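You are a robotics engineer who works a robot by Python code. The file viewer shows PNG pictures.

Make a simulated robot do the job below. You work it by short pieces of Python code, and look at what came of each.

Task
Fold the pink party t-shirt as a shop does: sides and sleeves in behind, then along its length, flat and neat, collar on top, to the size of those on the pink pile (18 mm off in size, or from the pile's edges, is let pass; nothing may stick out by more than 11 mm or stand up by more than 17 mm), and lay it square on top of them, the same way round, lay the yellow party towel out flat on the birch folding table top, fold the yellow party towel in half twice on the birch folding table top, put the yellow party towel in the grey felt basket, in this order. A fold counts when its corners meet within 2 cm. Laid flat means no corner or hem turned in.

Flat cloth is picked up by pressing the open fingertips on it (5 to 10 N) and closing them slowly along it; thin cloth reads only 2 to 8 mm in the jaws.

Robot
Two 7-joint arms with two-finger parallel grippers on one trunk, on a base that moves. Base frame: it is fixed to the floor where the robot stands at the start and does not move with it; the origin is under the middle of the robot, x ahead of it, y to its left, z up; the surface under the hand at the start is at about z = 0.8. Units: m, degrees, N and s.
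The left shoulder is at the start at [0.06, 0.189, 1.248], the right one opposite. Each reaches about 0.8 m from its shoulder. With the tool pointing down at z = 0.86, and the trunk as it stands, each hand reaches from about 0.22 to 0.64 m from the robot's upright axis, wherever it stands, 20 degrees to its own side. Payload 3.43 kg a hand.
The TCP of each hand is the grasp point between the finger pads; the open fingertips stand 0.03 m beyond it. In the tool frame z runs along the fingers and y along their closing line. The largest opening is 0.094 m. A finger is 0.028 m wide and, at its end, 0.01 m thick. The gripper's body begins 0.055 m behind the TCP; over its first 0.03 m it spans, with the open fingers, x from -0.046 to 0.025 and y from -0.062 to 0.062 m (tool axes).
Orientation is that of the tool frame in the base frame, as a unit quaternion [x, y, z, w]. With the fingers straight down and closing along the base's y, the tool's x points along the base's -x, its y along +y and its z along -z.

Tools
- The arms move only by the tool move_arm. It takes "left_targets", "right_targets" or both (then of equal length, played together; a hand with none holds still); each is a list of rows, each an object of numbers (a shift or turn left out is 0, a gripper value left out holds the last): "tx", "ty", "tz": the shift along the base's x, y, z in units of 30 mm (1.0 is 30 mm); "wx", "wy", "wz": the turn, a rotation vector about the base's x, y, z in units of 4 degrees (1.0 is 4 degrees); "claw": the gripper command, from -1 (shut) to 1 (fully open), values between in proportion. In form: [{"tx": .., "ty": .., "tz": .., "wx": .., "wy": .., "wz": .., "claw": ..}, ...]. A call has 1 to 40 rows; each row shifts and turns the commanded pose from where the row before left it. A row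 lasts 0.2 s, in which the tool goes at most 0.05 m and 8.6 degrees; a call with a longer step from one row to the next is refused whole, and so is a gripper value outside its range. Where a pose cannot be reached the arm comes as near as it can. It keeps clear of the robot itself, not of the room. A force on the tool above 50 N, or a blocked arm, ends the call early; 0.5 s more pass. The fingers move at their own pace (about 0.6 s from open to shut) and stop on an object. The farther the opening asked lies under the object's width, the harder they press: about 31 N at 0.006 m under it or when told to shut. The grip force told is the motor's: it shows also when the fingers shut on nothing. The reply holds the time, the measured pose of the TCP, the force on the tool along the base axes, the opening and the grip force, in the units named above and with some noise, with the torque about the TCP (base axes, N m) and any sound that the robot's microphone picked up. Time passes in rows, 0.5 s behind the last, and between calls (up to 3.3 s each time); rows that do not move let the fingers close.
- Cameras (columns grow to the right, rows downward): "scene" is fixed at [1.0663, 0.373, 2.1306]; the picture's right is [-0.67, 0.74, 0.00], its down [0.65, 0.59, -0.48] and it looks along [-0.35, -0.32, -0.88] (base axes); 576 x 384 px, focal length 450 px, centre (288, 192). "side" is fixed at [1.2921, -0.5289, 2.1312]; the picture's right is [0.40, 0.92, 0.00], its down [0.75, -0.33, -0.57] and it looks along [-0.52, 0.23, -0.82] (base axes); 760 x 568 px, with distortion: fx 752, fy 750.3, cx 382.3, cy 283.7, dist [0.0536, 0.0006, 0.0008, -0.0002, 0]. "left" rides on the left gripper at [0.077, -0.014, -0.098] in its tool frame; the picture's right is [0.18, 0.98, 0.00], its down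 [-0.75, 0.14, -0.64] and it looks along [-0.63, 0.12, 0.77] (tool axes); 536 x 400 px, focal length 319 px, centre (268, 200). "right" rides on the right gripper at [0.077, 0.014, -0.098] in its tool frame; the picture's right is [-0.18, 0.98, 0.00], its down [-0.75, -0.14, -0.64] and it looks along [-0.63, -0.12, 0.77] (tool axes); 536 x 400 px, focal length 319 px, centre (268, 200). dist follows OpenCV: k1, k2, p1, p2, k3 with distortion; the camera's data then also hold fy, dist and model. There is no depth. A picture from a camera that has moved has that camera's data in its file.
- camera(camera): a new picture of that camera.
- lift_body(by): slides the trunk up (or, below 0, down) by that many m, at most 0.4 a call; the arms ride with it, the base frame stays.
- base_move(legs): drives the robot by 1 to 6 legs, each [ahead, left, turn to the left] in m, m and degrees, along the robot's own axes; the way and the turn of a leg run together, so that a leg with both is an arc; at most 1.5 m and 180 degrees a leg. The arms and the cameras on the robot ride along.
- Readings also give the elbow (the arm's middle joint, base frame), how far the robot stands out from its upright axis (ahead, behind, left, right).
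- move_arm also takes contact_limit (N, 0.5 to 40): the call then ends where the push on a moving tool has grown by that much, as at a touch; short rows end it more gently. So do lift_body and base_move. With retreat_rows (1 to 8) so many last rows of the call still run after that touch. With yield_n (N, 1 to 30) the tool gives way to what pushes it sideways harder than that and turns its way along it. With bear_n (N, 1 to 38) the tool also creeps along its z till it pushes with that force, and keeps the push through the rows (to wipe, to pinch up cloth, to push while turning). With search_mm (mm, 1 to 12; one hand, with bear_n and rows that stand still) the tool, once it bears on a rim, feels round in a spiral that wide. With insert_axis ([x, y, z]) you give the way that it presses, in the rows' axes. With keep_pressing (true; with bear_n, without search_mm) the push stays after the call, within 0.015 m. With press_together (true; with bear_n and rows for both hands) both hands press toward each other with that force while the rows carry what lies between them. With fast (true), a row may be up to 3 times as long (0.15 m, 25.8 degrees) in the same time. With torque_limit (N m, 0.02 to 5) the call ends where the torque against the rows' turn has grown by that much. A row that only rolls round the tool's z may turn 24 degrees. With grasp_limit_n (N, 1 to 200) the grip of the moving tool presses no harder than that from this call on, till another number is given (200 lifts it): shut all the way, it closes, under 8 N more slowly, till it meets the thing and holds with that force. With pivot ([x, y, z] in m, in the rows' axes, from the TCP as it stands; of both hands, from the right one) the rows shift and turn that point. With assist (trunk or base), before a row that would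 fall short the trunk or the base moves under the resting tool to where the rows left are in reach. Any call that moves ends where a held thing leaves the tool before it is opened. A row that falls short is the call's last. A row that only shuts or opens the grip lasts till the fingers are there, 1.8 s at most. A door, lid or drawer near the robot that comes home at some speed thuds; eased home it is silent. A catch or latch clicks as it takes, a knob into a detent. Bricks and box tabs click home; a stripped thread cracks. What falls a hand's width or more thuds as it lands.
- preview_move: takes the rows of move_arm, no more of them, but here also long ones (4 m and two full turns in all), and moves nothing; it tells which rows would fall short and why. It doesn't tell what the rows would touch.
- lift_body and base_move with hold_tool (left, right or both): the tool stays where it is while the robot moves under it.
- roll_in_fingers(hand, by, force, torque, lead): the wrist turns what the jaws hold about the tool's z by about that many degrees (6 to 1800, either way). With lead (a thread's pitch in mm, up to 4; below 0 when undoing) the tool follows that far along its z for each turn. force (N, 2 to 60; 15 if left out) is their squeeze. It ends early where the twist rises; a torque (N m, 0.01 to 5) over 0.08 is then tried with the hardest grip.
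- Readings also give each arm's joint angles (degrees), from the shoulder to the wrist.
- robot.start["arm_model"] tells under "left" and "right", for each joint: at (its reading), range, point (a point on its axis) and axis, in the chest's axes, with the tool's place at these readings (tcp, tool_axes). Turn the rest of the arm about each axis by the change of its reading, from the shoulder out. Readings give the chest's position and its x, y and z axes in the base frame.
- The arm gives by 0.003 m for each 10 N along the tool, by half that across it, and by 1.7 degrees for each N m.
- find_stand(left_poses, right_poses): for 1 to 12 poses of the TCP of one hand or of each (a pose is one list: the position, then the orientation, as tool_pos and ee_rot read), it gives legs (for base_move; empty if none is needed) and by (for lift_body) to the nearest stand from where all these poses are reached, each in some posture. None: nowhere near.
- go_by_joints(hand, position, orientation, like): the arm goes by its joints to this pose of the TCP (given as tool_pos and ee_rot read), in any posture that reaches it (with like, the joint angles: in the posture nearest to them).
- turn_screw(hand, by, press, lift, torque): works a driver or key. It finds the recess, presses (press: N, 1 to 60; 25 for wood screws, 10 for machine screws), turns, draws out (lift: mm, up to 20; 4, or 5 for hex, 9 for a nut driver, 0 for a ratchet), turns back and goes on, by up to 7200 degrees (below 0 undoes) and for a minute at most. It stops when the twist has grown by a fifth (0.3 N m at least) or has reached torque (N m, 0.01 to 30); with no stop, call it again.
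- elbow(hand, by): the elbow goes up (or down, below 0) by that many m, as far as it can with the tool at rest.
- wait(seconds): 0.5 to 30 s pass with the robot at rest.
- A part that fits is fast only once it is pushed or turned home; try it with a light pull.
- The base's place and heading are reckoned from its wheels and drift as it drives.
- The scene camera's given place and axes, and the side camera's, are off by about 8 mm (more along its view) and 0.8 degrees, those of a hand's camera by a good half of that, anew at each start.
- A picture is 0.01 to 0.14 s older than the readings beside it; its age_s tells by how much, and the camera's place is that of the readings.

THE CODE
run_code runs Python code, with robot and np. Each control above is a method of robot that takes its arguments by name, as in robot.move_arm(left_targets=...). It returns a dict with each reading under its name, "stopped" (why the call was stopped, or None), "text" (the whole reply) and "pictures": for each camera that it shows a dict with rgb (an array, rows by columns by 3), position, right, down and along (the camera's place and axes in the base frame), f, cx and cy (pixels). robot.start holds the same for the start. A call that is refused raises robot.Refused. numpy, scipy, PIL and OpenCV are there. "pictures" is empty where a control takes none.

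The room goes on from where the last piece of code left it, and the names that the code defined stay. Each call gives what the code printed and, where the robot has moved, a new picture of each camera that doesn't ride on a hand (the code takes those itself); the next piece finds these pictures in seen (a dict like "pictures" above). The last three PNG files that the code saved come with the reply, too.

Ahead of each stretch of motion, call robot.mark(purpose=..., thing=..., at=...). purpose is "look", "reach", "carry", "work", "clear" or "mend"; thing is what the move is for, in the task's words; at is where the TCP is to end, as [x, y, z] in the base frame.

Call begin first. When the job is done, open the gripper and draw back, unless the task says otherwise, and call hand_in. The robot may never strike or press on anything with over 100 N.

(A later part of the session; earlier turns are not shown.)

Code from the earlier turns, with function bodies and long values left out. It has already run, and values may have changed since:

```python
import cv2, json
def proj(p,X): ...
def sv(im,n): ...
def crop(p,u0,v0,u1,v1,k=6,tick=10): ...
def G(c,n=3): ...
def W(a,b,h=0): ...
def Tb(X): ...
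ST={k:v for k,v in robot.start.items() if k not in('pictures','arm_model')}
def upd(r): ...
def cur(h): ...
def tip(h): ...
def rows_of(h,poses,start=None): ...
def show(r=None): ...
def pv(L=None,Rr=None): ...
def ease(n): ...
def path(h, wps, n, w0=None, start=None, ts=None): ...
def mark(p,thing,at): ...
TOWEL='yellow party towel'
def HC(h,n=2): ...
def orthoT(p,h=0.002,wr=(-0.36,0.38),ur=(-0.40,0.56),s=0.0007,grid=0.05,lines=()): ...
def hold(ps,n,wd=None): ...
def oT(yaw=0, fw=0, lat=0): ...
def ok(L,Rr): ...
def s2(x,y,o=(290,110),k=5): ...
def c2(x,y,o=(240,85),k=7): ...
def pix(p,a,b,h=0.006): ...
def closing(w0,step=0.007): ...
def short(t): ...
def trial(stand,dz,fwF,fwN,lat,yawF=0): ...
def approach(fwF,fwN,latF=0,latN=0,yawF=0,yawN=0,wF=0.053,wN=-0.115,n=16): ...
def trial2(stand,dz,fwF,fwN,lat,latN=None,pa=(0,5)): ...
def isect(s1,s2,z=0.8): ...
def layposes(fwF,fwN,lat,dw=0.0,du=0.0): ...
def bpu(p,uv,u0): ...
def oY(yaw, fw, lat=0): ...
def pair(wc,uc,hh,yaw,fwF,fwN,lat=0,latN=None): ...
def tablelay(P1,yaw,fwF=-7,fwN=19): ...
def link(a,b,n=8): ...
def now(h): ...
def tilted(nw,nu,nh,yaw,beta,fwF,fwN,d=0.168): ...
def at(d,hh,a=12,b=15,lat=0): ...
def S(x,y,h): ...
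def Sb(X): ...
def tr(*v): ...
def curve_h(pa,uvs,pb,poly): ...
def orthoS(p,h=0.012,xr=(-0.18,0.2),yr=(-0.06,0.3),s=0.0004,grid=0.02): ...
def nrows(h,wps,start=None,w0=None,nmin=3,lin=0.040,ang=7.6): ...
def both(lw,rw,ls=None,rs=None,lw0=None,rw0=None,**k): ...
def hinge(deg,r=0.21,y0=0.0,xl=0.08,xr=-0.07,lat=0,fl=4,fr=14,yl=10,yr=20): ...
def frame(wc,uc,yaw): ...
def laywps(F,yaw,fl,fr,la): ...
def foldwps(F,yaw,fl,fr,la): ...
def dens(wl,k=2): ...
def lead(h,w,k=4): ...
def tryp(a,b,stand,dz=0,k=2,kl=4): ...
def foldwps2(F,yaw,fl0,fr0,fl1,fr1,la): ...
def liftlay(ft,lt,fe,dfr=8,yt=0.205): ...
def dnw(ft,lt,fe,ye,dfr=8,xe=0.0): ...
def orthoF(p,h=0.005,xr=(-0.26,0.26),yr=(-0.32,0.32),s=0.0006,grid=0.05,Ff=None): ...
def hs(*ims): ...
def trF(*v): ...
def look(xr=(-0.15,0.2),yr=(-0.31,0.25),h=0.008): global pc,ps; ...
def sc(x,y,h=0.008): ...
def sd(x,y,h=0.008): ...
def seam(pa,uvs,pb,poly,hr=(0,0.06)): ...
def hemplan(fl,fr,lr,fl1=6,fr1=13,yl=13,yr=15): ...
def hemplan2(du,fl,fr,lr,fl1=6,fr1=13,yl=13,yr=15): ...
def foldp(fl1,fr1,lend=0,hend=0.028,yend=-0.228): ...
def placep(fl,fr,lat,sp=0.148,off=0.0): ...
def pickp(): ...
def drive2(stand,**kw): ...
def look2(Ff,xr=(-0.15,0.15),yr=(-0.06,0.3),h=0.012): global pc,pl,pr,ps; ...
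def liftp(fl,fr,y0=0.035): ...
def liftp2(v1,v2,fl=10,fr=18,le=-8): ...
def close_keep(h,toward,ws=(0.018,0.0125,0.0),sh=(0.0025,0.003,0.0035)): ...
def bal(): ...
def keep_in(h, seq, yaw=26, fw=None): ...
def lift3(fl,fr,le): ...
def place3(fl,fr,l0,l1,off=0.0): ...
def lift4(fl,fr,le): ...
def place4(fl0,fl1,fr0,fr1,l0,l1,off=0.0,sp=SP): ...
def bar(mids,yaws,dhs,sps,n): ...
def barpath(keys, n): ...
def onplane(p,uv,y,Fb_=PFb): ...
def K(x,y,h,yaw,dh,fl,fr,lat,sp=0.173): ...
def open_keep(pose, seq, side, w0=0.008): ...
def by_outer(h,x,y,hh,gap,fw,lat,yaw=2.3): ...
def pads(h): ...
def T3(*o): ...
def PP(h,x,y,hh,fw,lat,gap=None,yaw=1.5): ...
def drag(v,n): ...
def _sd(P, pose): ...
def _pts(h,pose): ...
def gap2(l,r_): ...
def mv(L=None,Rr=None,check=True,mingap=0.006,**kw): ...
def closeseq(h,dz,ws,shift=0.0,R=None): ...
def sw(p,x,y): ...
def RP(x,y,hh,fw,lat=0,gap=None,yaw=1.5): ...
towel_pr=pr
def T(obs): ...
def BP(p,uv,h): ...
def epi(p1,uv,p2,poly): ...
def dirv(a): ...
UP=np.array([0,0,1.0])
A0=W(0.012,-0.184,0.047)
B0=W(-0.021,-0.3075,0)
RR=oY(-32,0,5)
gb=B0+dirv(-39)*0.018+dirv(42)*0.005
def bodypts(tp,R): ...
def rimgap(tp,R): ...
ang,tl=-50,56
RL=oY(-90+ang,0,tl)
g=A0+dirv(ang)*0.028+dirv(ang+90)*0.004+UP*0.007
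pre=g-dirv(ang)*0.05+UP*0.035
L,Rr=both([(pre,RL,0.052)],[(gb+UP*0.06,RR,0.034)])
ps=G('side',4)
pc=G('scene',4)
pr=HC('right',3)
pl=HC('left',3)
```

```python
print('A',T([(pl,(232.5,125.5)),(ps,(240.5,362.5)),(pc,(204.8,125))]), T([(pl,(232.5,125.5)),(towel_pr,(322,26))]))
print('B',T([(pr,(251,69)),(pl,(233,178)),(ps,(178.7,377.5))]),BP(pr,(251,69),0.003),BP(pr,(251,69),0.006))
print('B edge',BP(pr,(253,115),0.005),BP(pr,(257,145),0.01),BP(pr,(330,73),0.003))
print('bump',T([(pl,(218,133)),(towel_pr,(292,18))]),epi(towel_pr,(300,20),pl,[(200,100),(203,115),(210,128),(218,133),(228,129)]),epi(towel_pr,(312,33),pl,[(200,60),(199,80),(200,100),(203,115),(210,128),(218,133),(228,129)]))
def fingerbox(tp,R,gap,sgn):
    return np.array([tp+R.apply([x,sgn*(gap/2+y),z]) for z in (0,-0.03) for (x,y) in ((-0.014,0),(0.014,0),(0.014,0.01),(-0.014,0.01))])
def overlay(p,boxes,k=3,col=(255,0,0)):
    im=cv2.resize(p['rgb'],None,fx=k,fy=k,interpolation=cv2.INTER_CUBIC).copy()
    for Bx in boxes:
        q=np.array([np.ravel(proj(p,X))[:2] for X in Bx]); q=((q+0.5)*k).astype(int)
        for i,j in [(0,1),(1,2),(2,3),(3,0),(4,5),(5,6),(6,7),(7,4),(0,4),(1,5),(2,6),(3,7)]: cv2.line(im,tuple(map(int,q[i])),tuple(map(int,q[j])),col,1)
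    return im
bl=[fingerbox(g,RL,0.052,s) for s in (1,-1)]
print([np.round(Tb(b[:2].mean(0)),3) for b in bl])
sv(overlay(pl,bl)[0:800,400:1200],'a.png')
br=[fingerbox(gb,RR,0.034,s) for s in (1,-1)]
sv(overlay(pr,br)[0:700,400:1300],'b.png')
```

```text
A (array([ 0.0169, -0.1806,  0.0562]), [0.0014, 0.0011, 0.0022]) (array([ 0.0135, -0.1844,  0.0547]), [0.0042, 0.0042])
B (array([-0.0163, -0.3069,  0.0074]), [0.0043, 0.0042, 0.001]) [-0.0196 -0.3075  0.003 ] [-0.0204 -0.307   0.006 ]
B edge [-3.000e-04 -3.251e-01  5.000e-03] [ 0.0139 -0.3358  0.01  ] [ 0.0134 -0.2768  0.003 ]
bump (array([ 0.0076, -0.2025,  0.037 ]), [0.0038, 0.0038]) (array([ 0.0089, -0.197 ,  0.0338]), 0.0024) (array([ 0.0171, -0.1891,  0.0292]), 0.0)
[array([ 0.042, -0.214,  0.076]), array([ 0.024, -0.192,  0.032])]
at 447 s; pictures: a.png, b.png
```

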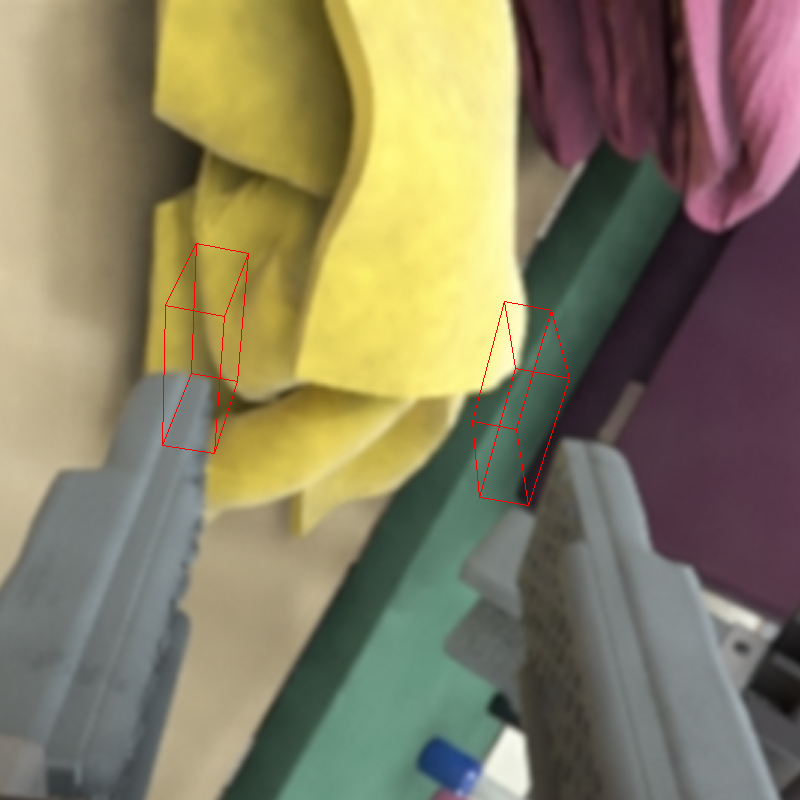

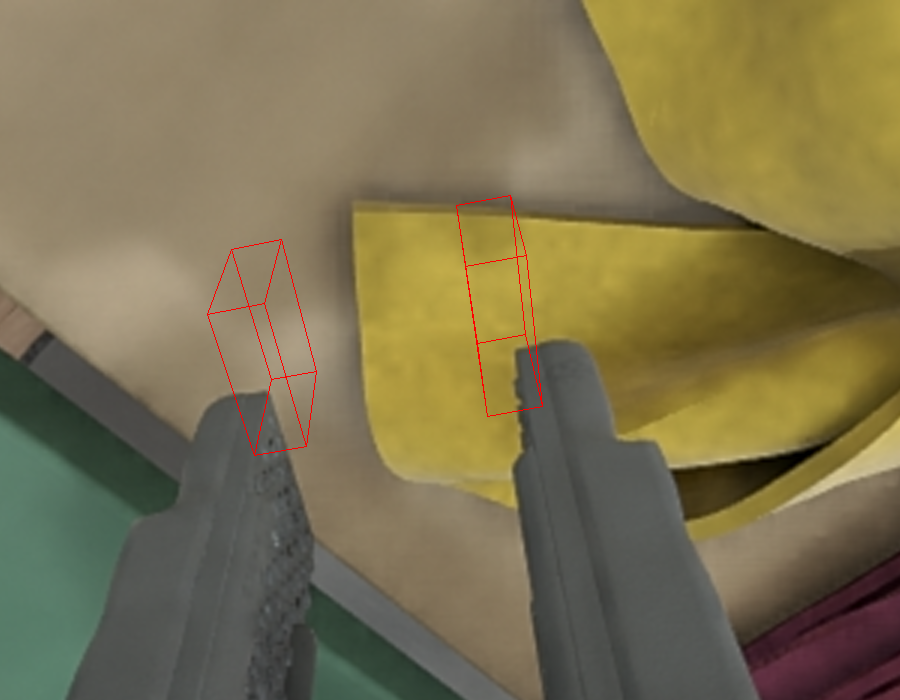

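```python
A0=W(0.0155,-0.1825,0.054); B0=W(-0.0196,-0.3075,0)
ang,tl=-50,62
RL=oY(-90+ang,0,tl); g=A0+dirv(ang)*0.027+dirv(ang+90)*0.004+UP*0.008
mid=g-dirv(ang)*0.030+UP*0.003
RR=oY(-39,0,5); gb=B0+dirv(-41)*0.019+dirv(47)*0.008
L,Rr=both([(mid,RL,0.048),(g,RL,0.048)],[(gb+UP*0.02,RR,0.034),(gb+UP*0.006,RR,0.034)],lin=0.018)
print(len(L),[round(rimgap(p[0],p[1]),3) for p in L])
r=mv(L,Rr)
pr=HC('right',3); pl=HC('left',3)
sv(overlay(pl,[fingerbox(tip('left'),cur('left')[1],0.048,s) for s in (1,-1)])[0:800,400:1200],'a.png')
sv(overlay(pr,[fingerbox(tip('right'),cur('right')[1],0.034,s) for s in (1,-1)])[0:700,400:1300],'b.png')
```

```text
5 [np.float64(0.019), np.float64(0.012), np.float64(0.009), np.float64(0.014), np.float64(0.018)]
left tip [ 0.0358 -0.2009  0.0615] F [-1.0, 0.8, 2.2] w 0.048 gf 0.0 J [-46.3, 71.9, 36.1, 62.3, -4.3, -52.9, -89.1]
right tip [-3.00e-04 -3.14e-01  6.10e-03] F [-0.3, -0.2, -0.4] w 0.0342 gf 0.0 J [27.9, 58.5, 36.8, 72.5, 22.8, 12.0, -10.9]
t 448.8 base [0.1389, -0.243, -6.9] chest [0.1375, -0.2451, 1.267]
at 449 s; pictures: scene, side, a.png, b.png
```

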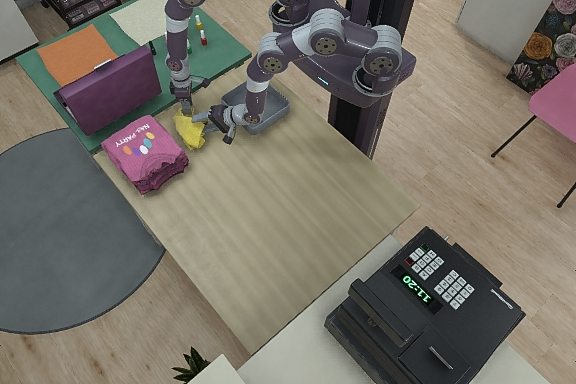

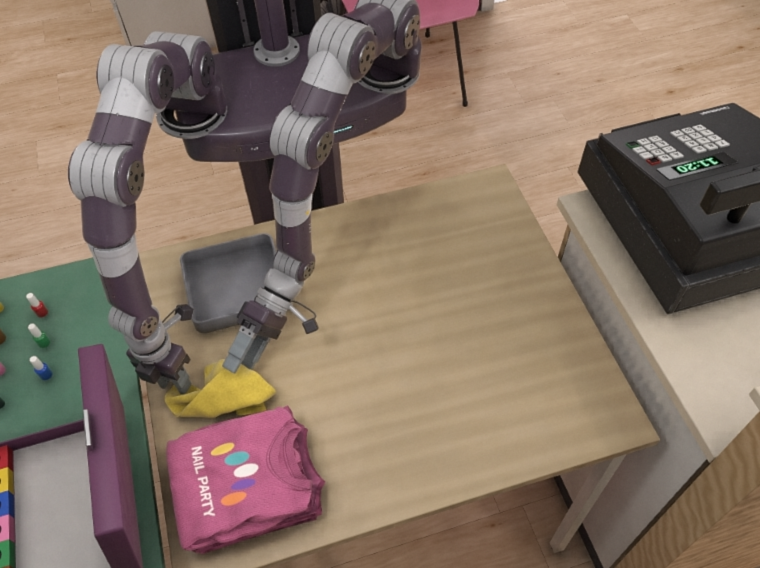

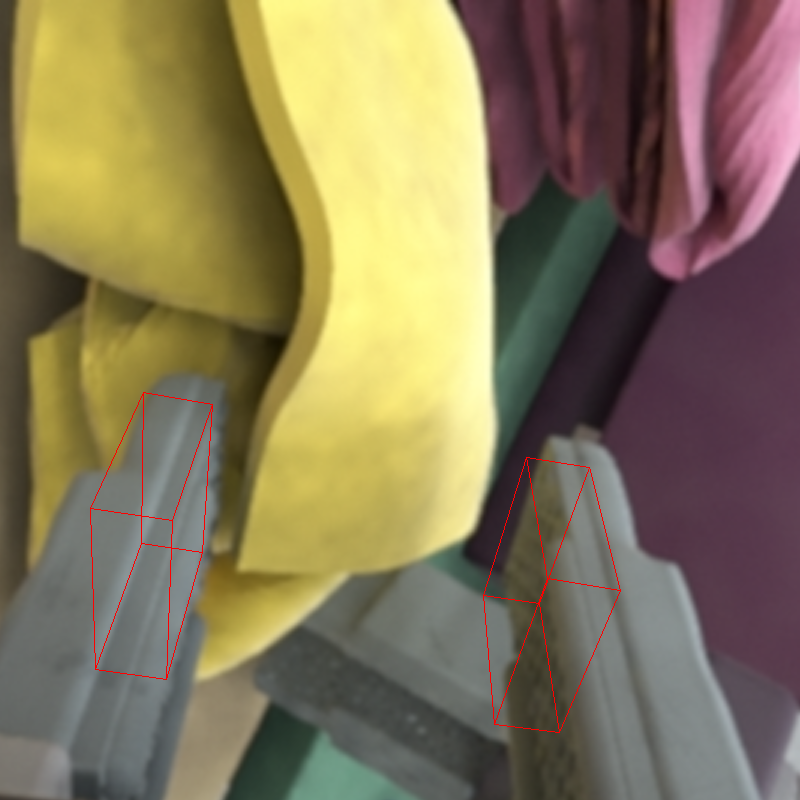

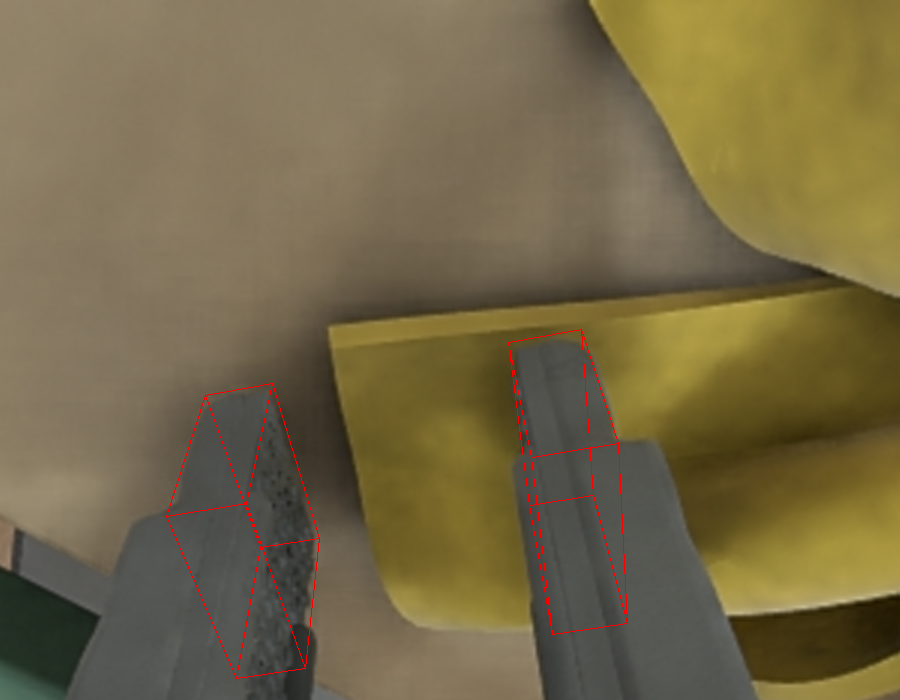

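```python
def pinch_poses(h,g0,inw,Rf,t0,t1,step=0.005,share=1.0,nst=3):
    p=tip(h); ws=list(np.arange(g0-step,0.0115,-step))+[0.0]
    P=[(p,Rf(t0),None)]*nst
    for i,a in enumerate(ws):
        P.append((p+inw*share*(g0-max(a,0.004))/2,Rf(t0+(t1-t0)*(i+1)/len(ws)),a))
    return P+[(P[-1][0],P[-1][1],None)]
mark('reach',TOWEL,gb)
P=pinch_poses('right',0.034,dirv(51),lambda t:oY(-39,0,t),5,11,share=0.8)
r=upd(robot.move_arm(right_targets=rows_of('right',P),bear_n=7)); show(r); print(r['stopped'])
pr=HC('right',3); pl=HC('left',3)
sv(crop(pl,130,20,400,280,3),'a.png'); sv(crop(pr,130,20,430,240,3),'b.png')
```

```text
left tip [ 0.036  -0.201   0.0616] F [-1.0, 0.5, 2.3] w 0.048 gf 0.1 J [-46.3, 72.0, 36.1, 62.2, -4.3, -52.8, -89.1]
right tip [ 0.0084 -0.3036 -0.0019] F [-1.4, -1.6, 4.2] w 0.0052 gf 8.5 J [29.6, 55.6, 48.2, 61.6, 41.7, 16.3, -30.9]
t 450.9 base [0.1389, -0.243, -6.9] chest [0.1371, -0.2452, 1.2669]
None
at 451 s; pictures: scene, side, a.png, b.png
```

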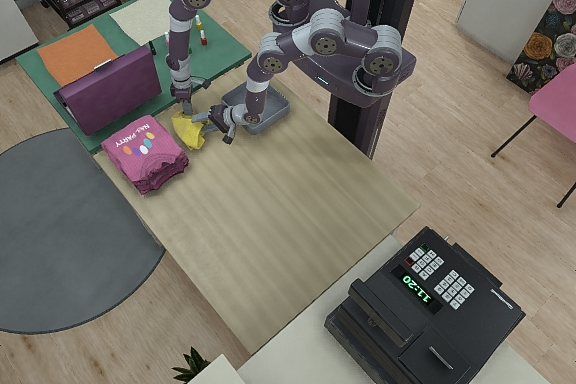

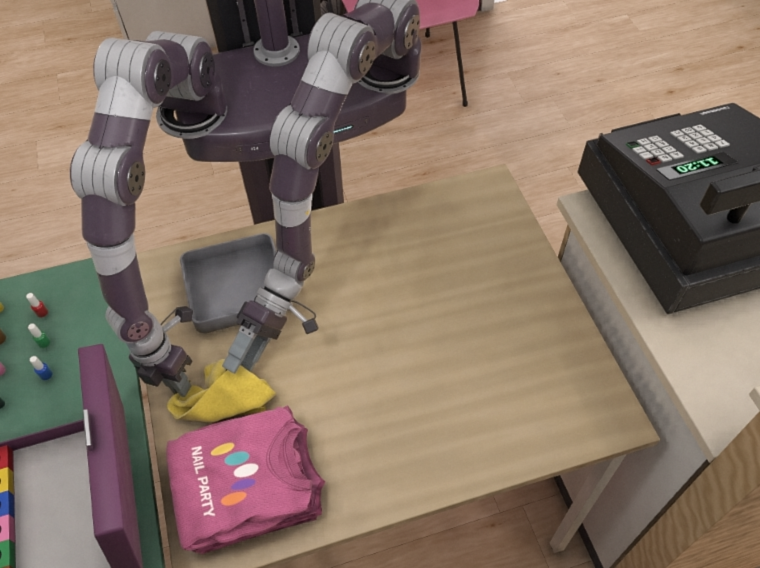

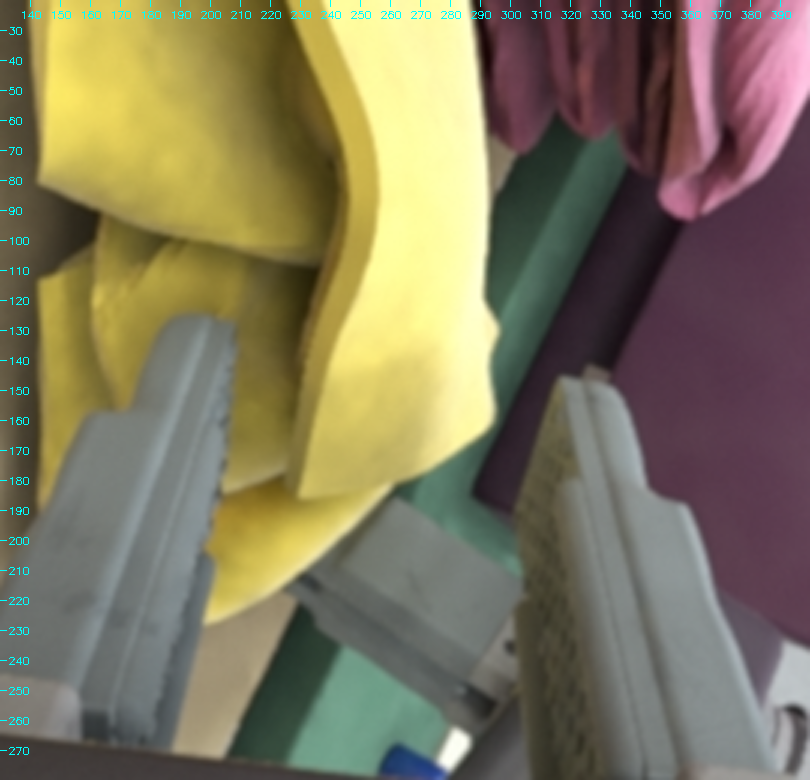

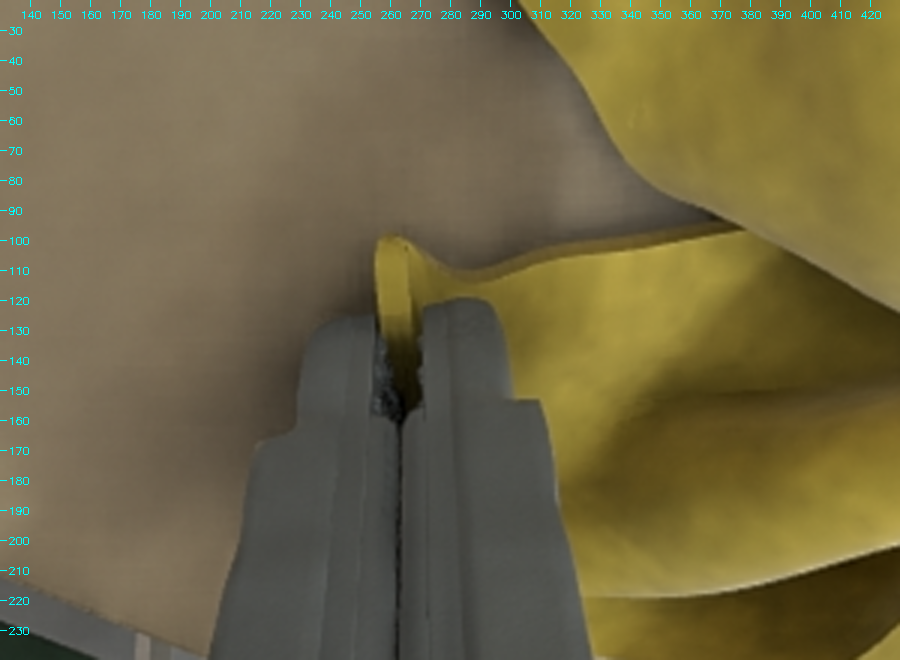

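```python
p=tip('left'); R_=cur('left')[1]
mark('reach',TOWEL,p)
ws=[0.038,0.028,0.018,0.0]
P=[(p+(-dirv(-50)*0.002+UP*0.002)*(i+1)/4,R_,a) for i,a in enumerate(ws)]; P+=[(P[-1][0],R_,None)]
r=upd(robot.move_arm(left_targets=rows_of('left',P))); show(r); print(r['stopped'])
pr=HC('right',3); pl=HC('left',3)
sv(crop(pl,130,20,400,280,3),'a.png')
```

```text
left tip [ 0.0344 -0.1992  0.0638] F [-1.0, 0.7, 1.9] w 0.0025 gf 30.9 J [-46.2, 71.0, 36.5, 63.1, -4.3, -52.9, -89.1]
right tip [ 0.0084 -0.3035 -0.0018] F [-1.1, -1.4, 4.0] w 0.0052 gf 8.0 J [29.6, 55.6, 48.3, 61.5, 41.9, 16.3, -31.1]
t 452.9 base [0.1389, -0.2431, -6.9] chest [0.137, -0.2452, 1.267]
None
at 453 s; pictures: scene, side, a.png
```

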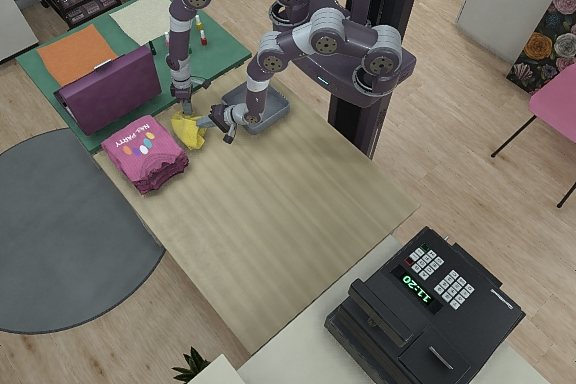

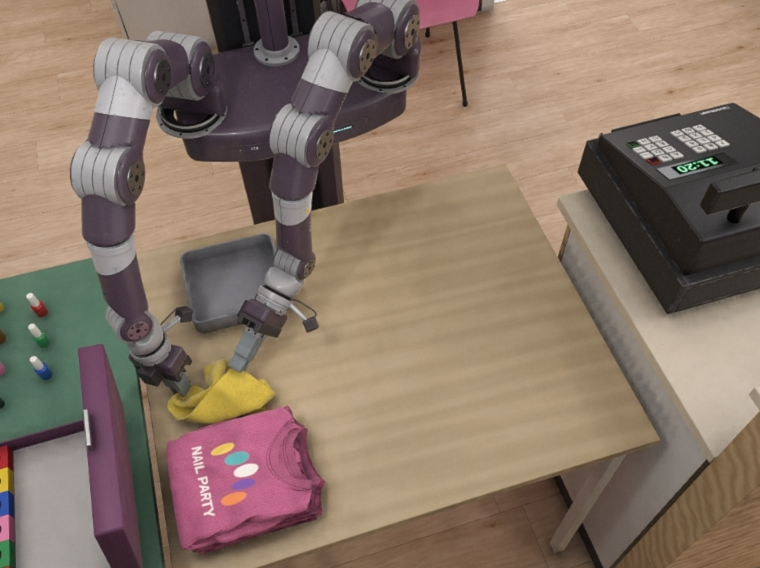

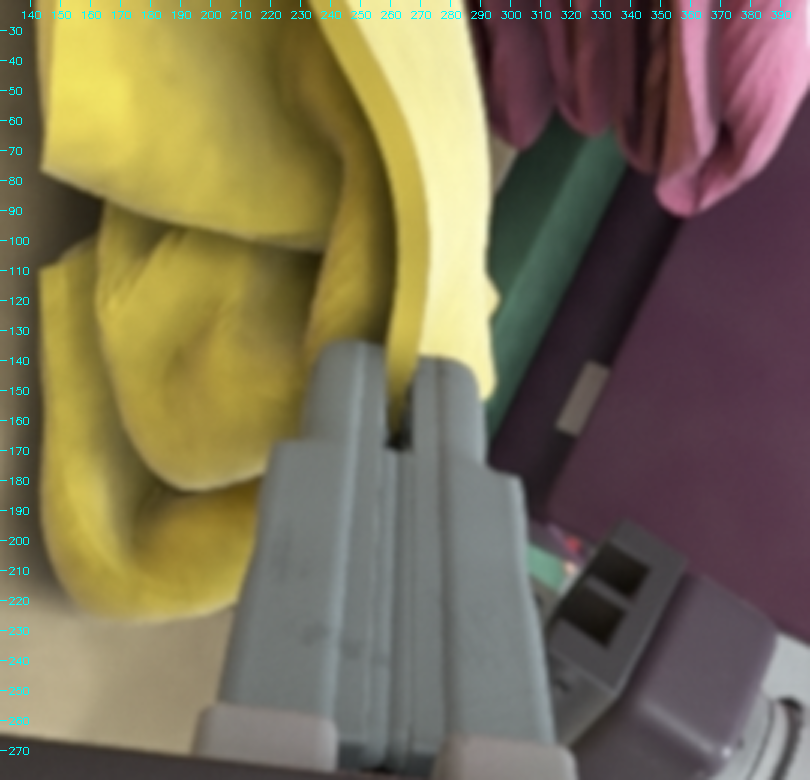

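```python
def oL(yaw,az,tl):  # yawed hand, fingers leaning by tl toward table azimuth az
    a=np.radians(az-yaw); return oY(yaw,tl*np.cos(a),tl*np.sin(a))
lwU=[(W(0.018,-0.145,0.15),oL(-125,-35,48),0.0),(W(0.03,0.04,0.27),oL(-103,-25,33),0.0),(W(0.17,0.275,0.33),oL(-90,-20,30),0.0)]
rwU=[(W(0.0,-0.29,0.11),oL(-10,40,8),0.0),(W(0.03,-0.155,0.27),oL(45,20,12),0.0),(W(0.17,0.06,0.33),oL(90,22,25),0.0)]
L,Rr=both(lwU,rwU,lw0=0,rw0=0)
print(len(L),ok(L,Rr)[1][:300],round(min(gap2(a,b) for a,b in zip(L,Rr)),3),np.round([np.linalg.norm(a[0]-b[0]) for a,b in zip(L,Rr)],3))
for azl,tll,azr,tlr,we in [(-20,30,28,28,-0.11),(10,30,28,28,-0.11),(-30,30,28,28,-0.08),(0,30,35,30,-0.08),(-40,25,10,25,-0.08)]:
    lD=[(W(0.04,0.29,0.15),oL(-90,azl,tll),None),(W(we,0.29,0.012),oL(-90,azl,tll),None)]
    rD=[(W(0.04,0.045,0.15),oL(90,azr,tlr),None),(W(we,0.045,0.012),oL(90,azr,tlr),None)]
    L2=path('left',lD,18,start=L[-1]); R2=path('right',rD,18,start=Rr[-1])
    print(azl,tll,azr,tlr,we,ok(L[::-1][::2][::-1]+L2,Rr[::-1][::2][::-1]+R2)[1][:300])
```

```text
27 every row is in reach 0.037 [0.127 0.13  0.132 0.136 0.14  0.145 0.152 0.16  0.167 0.173 0.179 0.184
 0.189 0.193 0.198 0.202 0.206 0.209 0.211 0.213 0.214 0.215 0.215 0.215
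 0.215 0.215 0.215]
-20 30 28 28 -0.11 every row is in reach
10 30 28 28 -0.11 every row is in reach
-30 30 28 28 -0.08 every row is in reach
0 30 35 30 -0.08 right hand would fall short: row 25, 26, 27, 28, 29, 30, 31, 32 (row 25: joint 3, 7 at its end (1 is at the shoulder); short by 0.021 m and 0.0 degrees; the last pose is in reach with the trunk moved by -0.5 m; with assist the robot looks for a place from which the rows are in reach)
-40 25 10 25 -0.08 every row is in reach
at 453 s; pictures: scene, side
```

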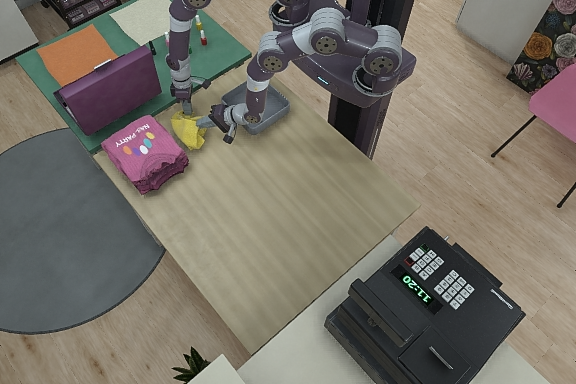

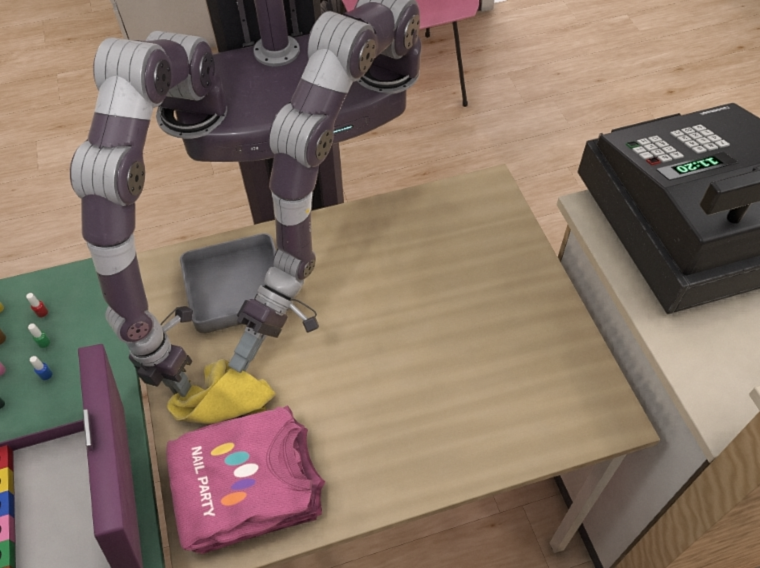

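```python
mark('carry',TOWEL,rwU[-1][0])
r=mv(L,Rr,grasp_limit_n=20); print(r['stopped'])
ps=G('side',4); pc=G('scene',4); pr=HC('right',3); pl=HC('left',3)
sv(hs(crop(ps,300,200,560,460,3),crop(pc,170,120,330,300,4)),'a.png')
sv(np.hstack([pl['rgb'],pr['rgb']]),'b.png')
```

```text
left tip [0.1707 0.2749 0.3289] F [-0.8, 0.4, 1.5] w 0.0027 gf 19.2 J [11.7, 41.8, -13.8, 109.0, -136.1, -22.2, 40.4]
right tip [0.1704 0.0592 0.3277] F [-0.2, 0.4, 0.0] w 0.0042 gf 18.8 J [-21.8, 24.6, 32.2, 67.8, -0.4, 30.4, -67.6]
t 459.5 base [0.1389, -0.2431, -6.9] chest [0.1383, -0.2426, 1.2668]
None
at 460 s; pictures: scene, side, a.png, b.png
```

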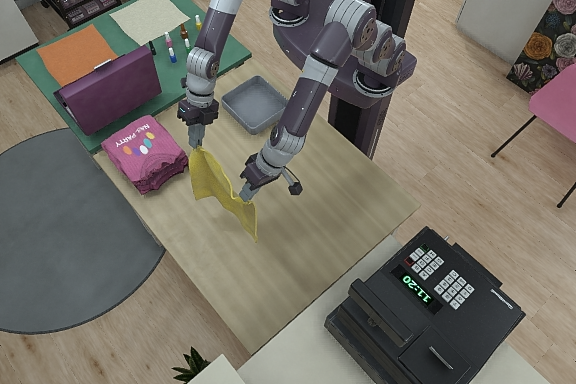

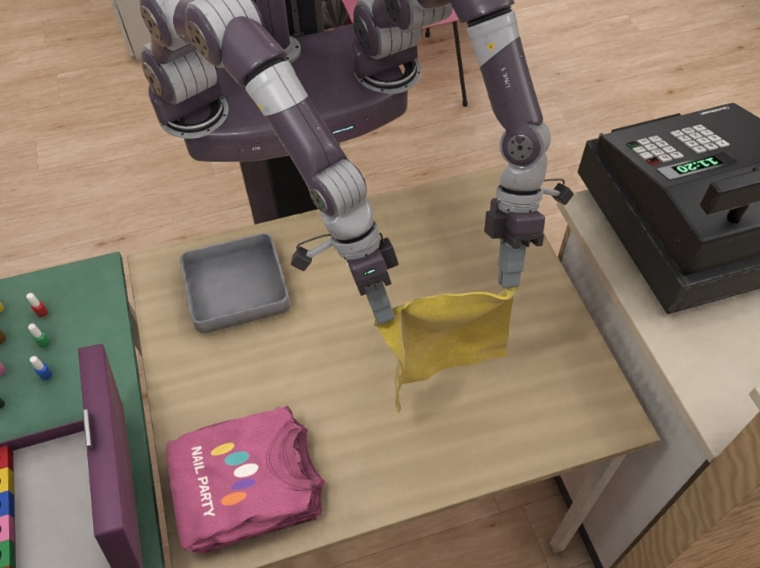

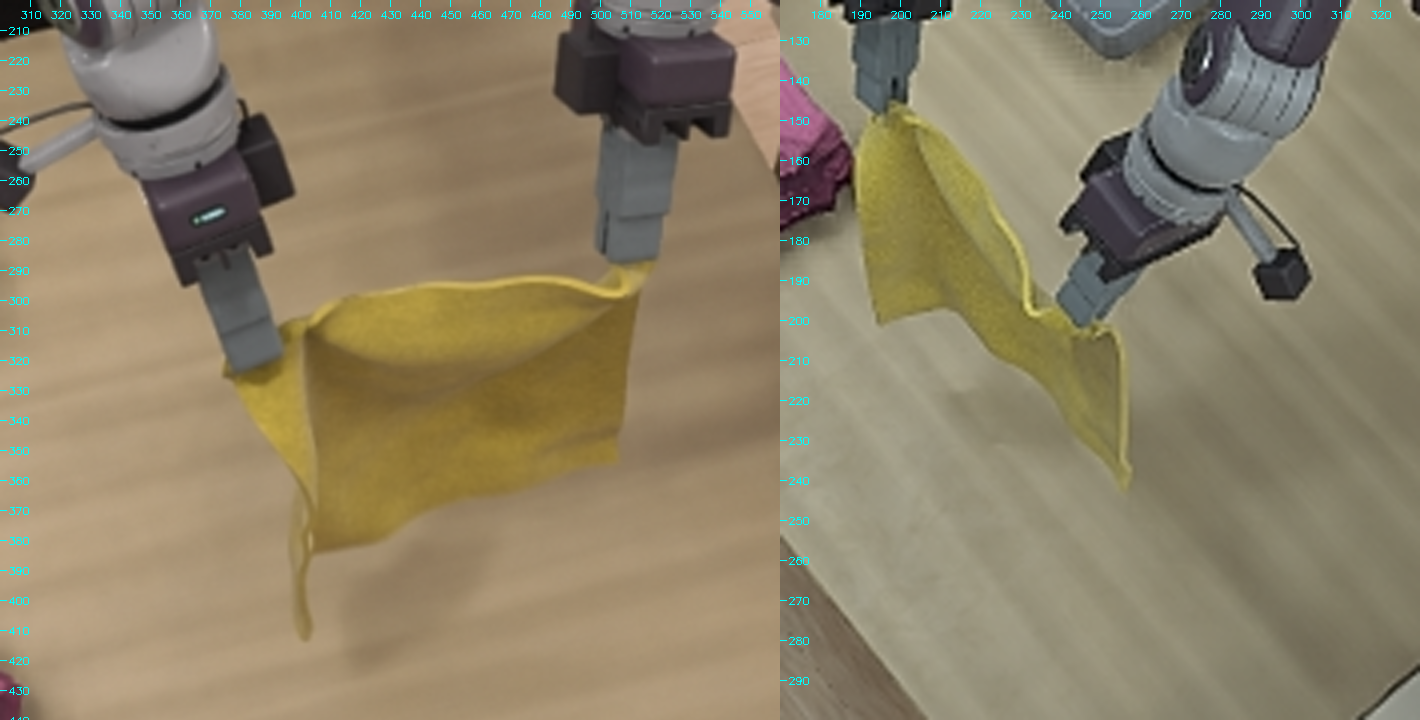

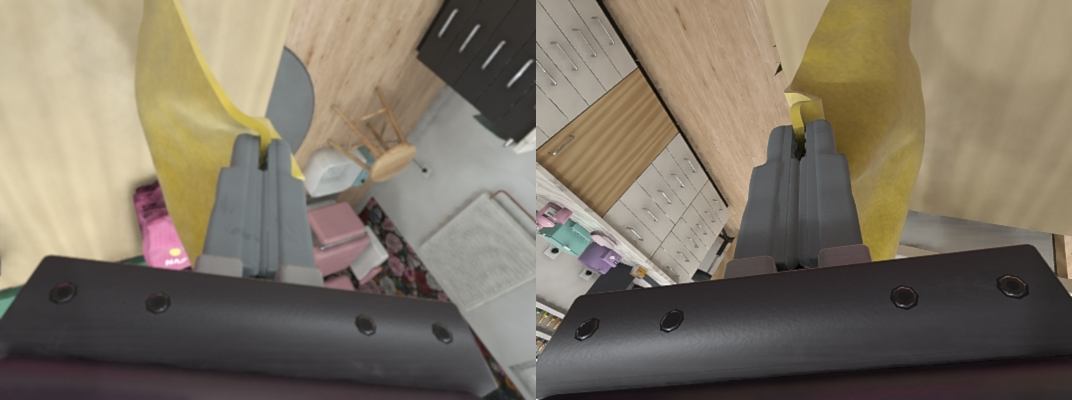

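```python
print('D',T([(ps,(506,354)),(pc,(257,243))]),'C',T([(ps,(402,413)),(pc,(194.5,201))]))
poly=[(198,146),(204,149),(212,158),(221,169),(228,180),(231,190),(233,198),(238,198),(243,201)]
E=[epi(ps,uv,pc,poly) for uv in [(393,308),(403,306),(415,299),(440,295),(465,293),(482,292),(495,295),(506,298)]]
for e in E: print(e)
Pp=np.array([Tb(tip('right'))]+[e[0] for e in E]+[Tb(tip('left'))]); print(np.linalg.norm(np.diff(Pp,axis=0),axis=1).sum())
```

```text
D (array([0.1657, 0.3017, 0.0803]), [0.0013, 0.0013]) C (array([0.2298, 0.0738, 0.1014]), [0.0001, 0.0001])
(array([0.1676, 0.0781, 0.3477]), 0.0019)
(array([0.1603, 0.0956, 0.3376]), 0.0001)
(array([0.1659, 0.1132, 0.3574]), 0.0)
(array([0.1653, 0.1548, 0.3487]), 0.0001)
(array([0.1684, 0.1958, 0.3407]), 0.0002)
(array([0.1753, 0.2217, 0.3415]), 0.0001)
(array([0.1835, 0.2411, 0.3356]), 0.0)
(array([0.1911, 0.2571, 0.3311]), 0.0002)
0.2547867562992538
at 460 s; pictures: none, as the robot has not moved
```

```python
Rl=oL(-90,-25,32); Rq=oL(90,22,28)
prof=[(0.145,0.255),(0.045,0.15),(-0.05,0.06),(-0.11,0.014)]
lD=[(W(w_,0.281,h_+0.002),Rl if i else cur('left')[1],None) for i,(w_,h_) in enumerate(prof)]
rD=[(W(w_,0.056,h_-0.003),Rq if i else cur('right')[1],None) for i,(w_,h_) in enumerate(prof)]
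L,Rr=both(lD,rD,lin=0.03)
print(len(L),ok(L,Rr)[1][:300])
mark('carry',TOWEL,rD[-1][0])
r=mv(L,Rr); print(r['stopped'])
FT=frame(0,0.17,0)
ps=G('side',4); pc=G('scene',4); pr=HC('right',3); pl=HC('left',3)
kt=dict(wr=(-0.2,0.22),ur=(-0.04,0.38),s=0.0006)
sv(hs(orthoT(ps,0.003,**kt),orthoT(pc,0.003,**kt)),'a.png')
sv(np.hstack([pl['rgb'],pr['rgb']]),'b.png')
```

```text
21 every row is in reach
left tip [-0.1105  0.2801  0.0166] F [-1.1, 0.6, 1.7] w 0.0027 gf 19.4 J [38.0, 71.7, 26.7, 118.5, -33.9, -57.5, -104.6]
right tip [-0.1112  0.0561  0.0113] F [0.5, 0.7, 0.2] w 0.0043 gf 18.5 J [-49.6, 32.4, 84.6, 69.6, -157.1, 33.7, 117.3]
t 466.6 base [0.1389, -0.2431, -6.9] chest [0.1368, -0.2412, 1.2634]
None
at 467 s; pictures: scene, side, a.png, b.png
```

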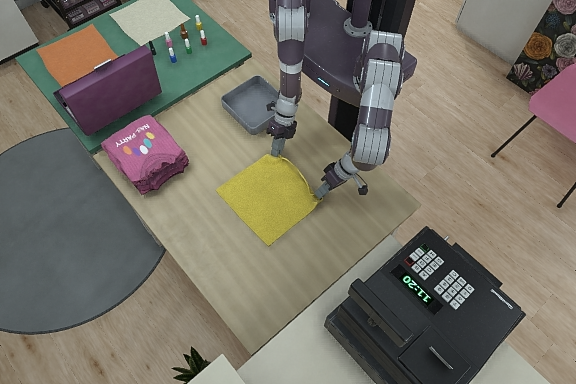

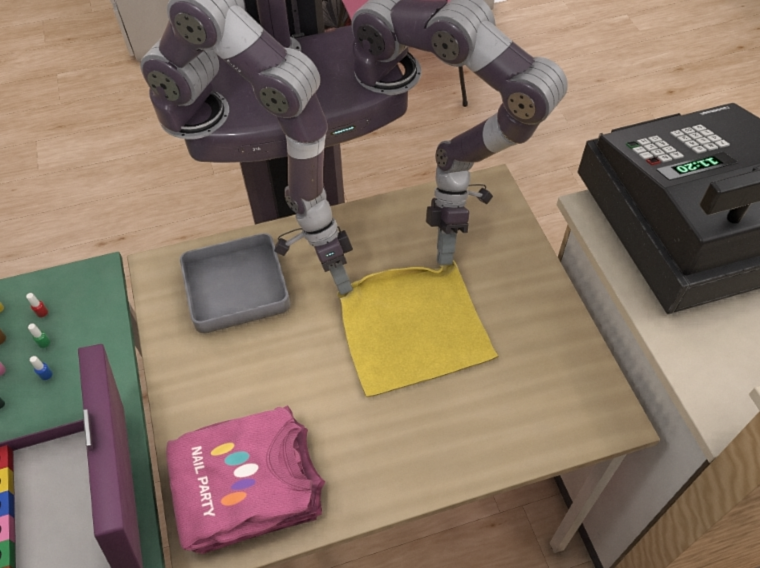

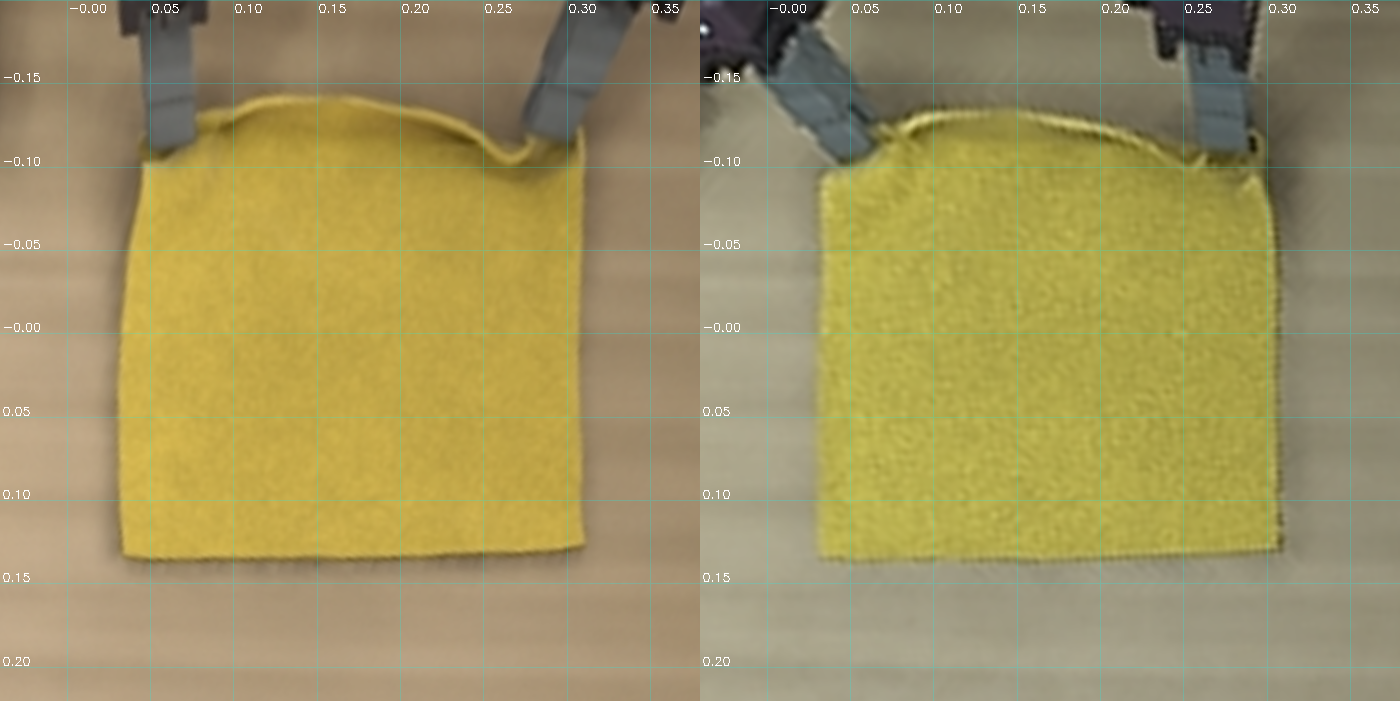

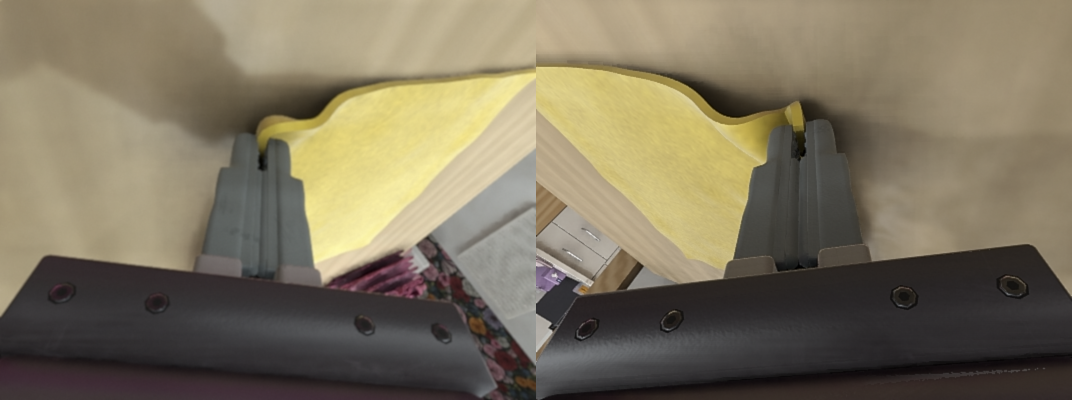

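```python
ew=dirv(0); eu=dirv(90)
pL,pR=tip('left'),tip('right'); Rl=cur('left')[1]; Rq=cur('right')[1]
seq=[(0.001,0.002,0.014),(0.005,0.005,0.026),(0.013,0.009,0.036),(0.020,0.020,0.038),(0.020,0.036,0.038),(0.012,0.05,0.038)]
L=[(pL-ew*a+UP*b+eu*a*0.15,Rl,c) for a,b,c in seq]; Rr=[(pR-ew*a+UP*b-eu*a*0.15,Rq,c) for a,b,c in seq]
print(ok(L,Rr)[1][:300])
mark('clear',TOWEL,Rr[-1][0])
r=mv(L,Rr); print(r['stopped'])
def lookT(h=0.003):
    global ps,pc,pr,pl
    ps=G('side',4); pc=G('scene',6); pr=HC('right',3); pl=HC('left',3)
    sv(hs(orthoT(ps,h,**kt),orthoT(pc,h,**kt)),'a.png')
    sv(cv2.resize(np.hstack([pl['rgb'],pr['rgb']]),None,fx=1.4,fy=1.4,interpolation=cv2.INTER_CUBIC),'b.png')
lookT()
```

```text
right hand would fall short: row 4 (row 4: the arm would meet the robot's body; short by 0.013 m and 0.0 degrees; the last pose is in reach with the trunk moved by 0.05 m; with assist the robot looks for a place from which the rows are in reach)
NOT MOVED: right hand would fall short: row 4 (row 4: the arm would meet the robot's body; short by 0.013 m and 0.0 degrees; the last pose is in reach with the trunk moved by 0.05 m; with assist the robot looks for a place from which the rows are in reach)
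Traceback (most recent call last):
  File "code211", line 7, in <module>
    r=mv(L,Rr); print(r['stopped'])
  File "code177", line 27, in mv
    return _mv0(L,Rr,check,**kw)
  File "code12", line 28, in mv
    print('NOT MOVED:',t); raise RuntimeError('preview')
                           ^^^^^^^^^^^^^^^^^^^^^^^^^^^^^
RuntimeError: preview
at 467 s; pictures: scene, side
```

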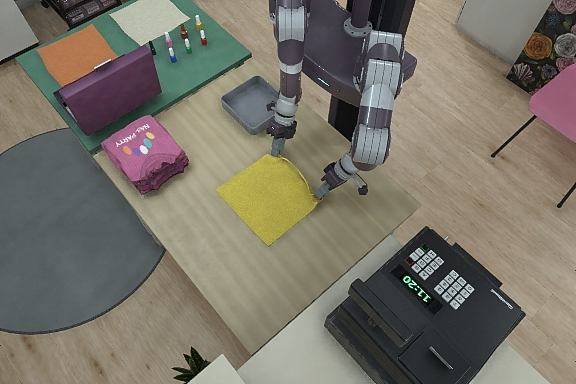

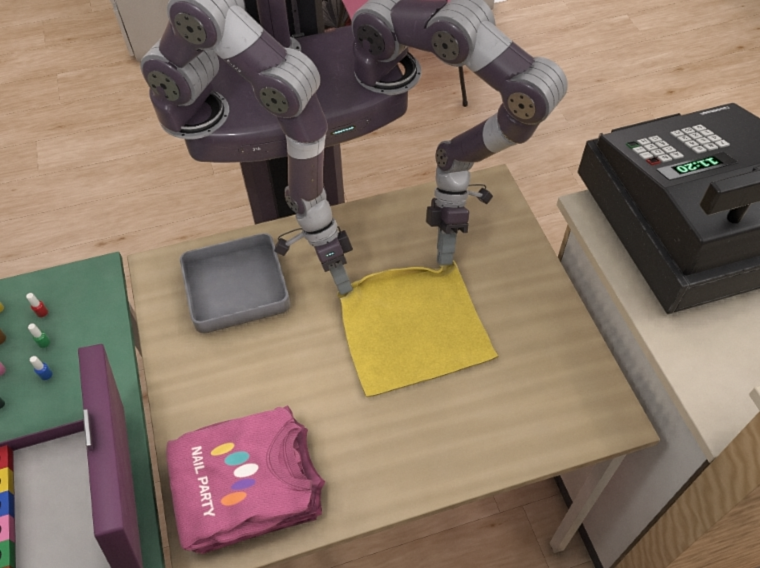

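```python
tls=[0,1.5,4,7,9,10]
L=[(pL-ew*a+UP*b+eu*a*0.15,oL(-90,-25,32-t),c) for (a,b,c),t in zip(seq,tls)]; Rr=[(pR-ew*a+UP*b-eu*a*0.15,oL(90,22,28-t),c) for (a,b,c),t in zip(seq,tls)]
print(ok(L,Rr)[1][:300])
mark('clear',TOWEL,Rr[-1][0])
r=mv(L,Rr); print(r['stopped'])
def lookT(h=0.003):
    global ps,pc,pr,pl
    ps=G('side',4); pc=G('scene',6); pr=HC('right',3); pl=HC('left',3)
    sv(hs(orthoT(ps,h,**kt),orthoT(pc,h,**kt)),'a.png')
    sv(cv2.resize(np.hstack([pl['rgb'],pr['rgb']]),None,fx=1.4,fy=1.4,interpolation=cv2.INTER_CUBIC),'b.png')
lookT()
```

```text
every row is in reach
left tip [-0.1227  0.2824  0.0665] F [-0.9, 0.6, 1.7] w 0.0386 gf 0.1 J [30.7, 58.1, 25.0, 130.1, -24.5, -48.7, -101.6]
right tip [-0.1225  0.0544  0.0613] F [0.2, 0.0, 0.3] w 0.0363 gf 0.0 J [-47.2, 18.8, 79.2, 82.4, -155.9, 18.7, 113.1]
t 468.5 base [0.1389, -0.243, -6.9] chest [0.1369, -0.2414, 1.2634]
None
at 469 s; pictures: scene, side, a.png, b.png
```

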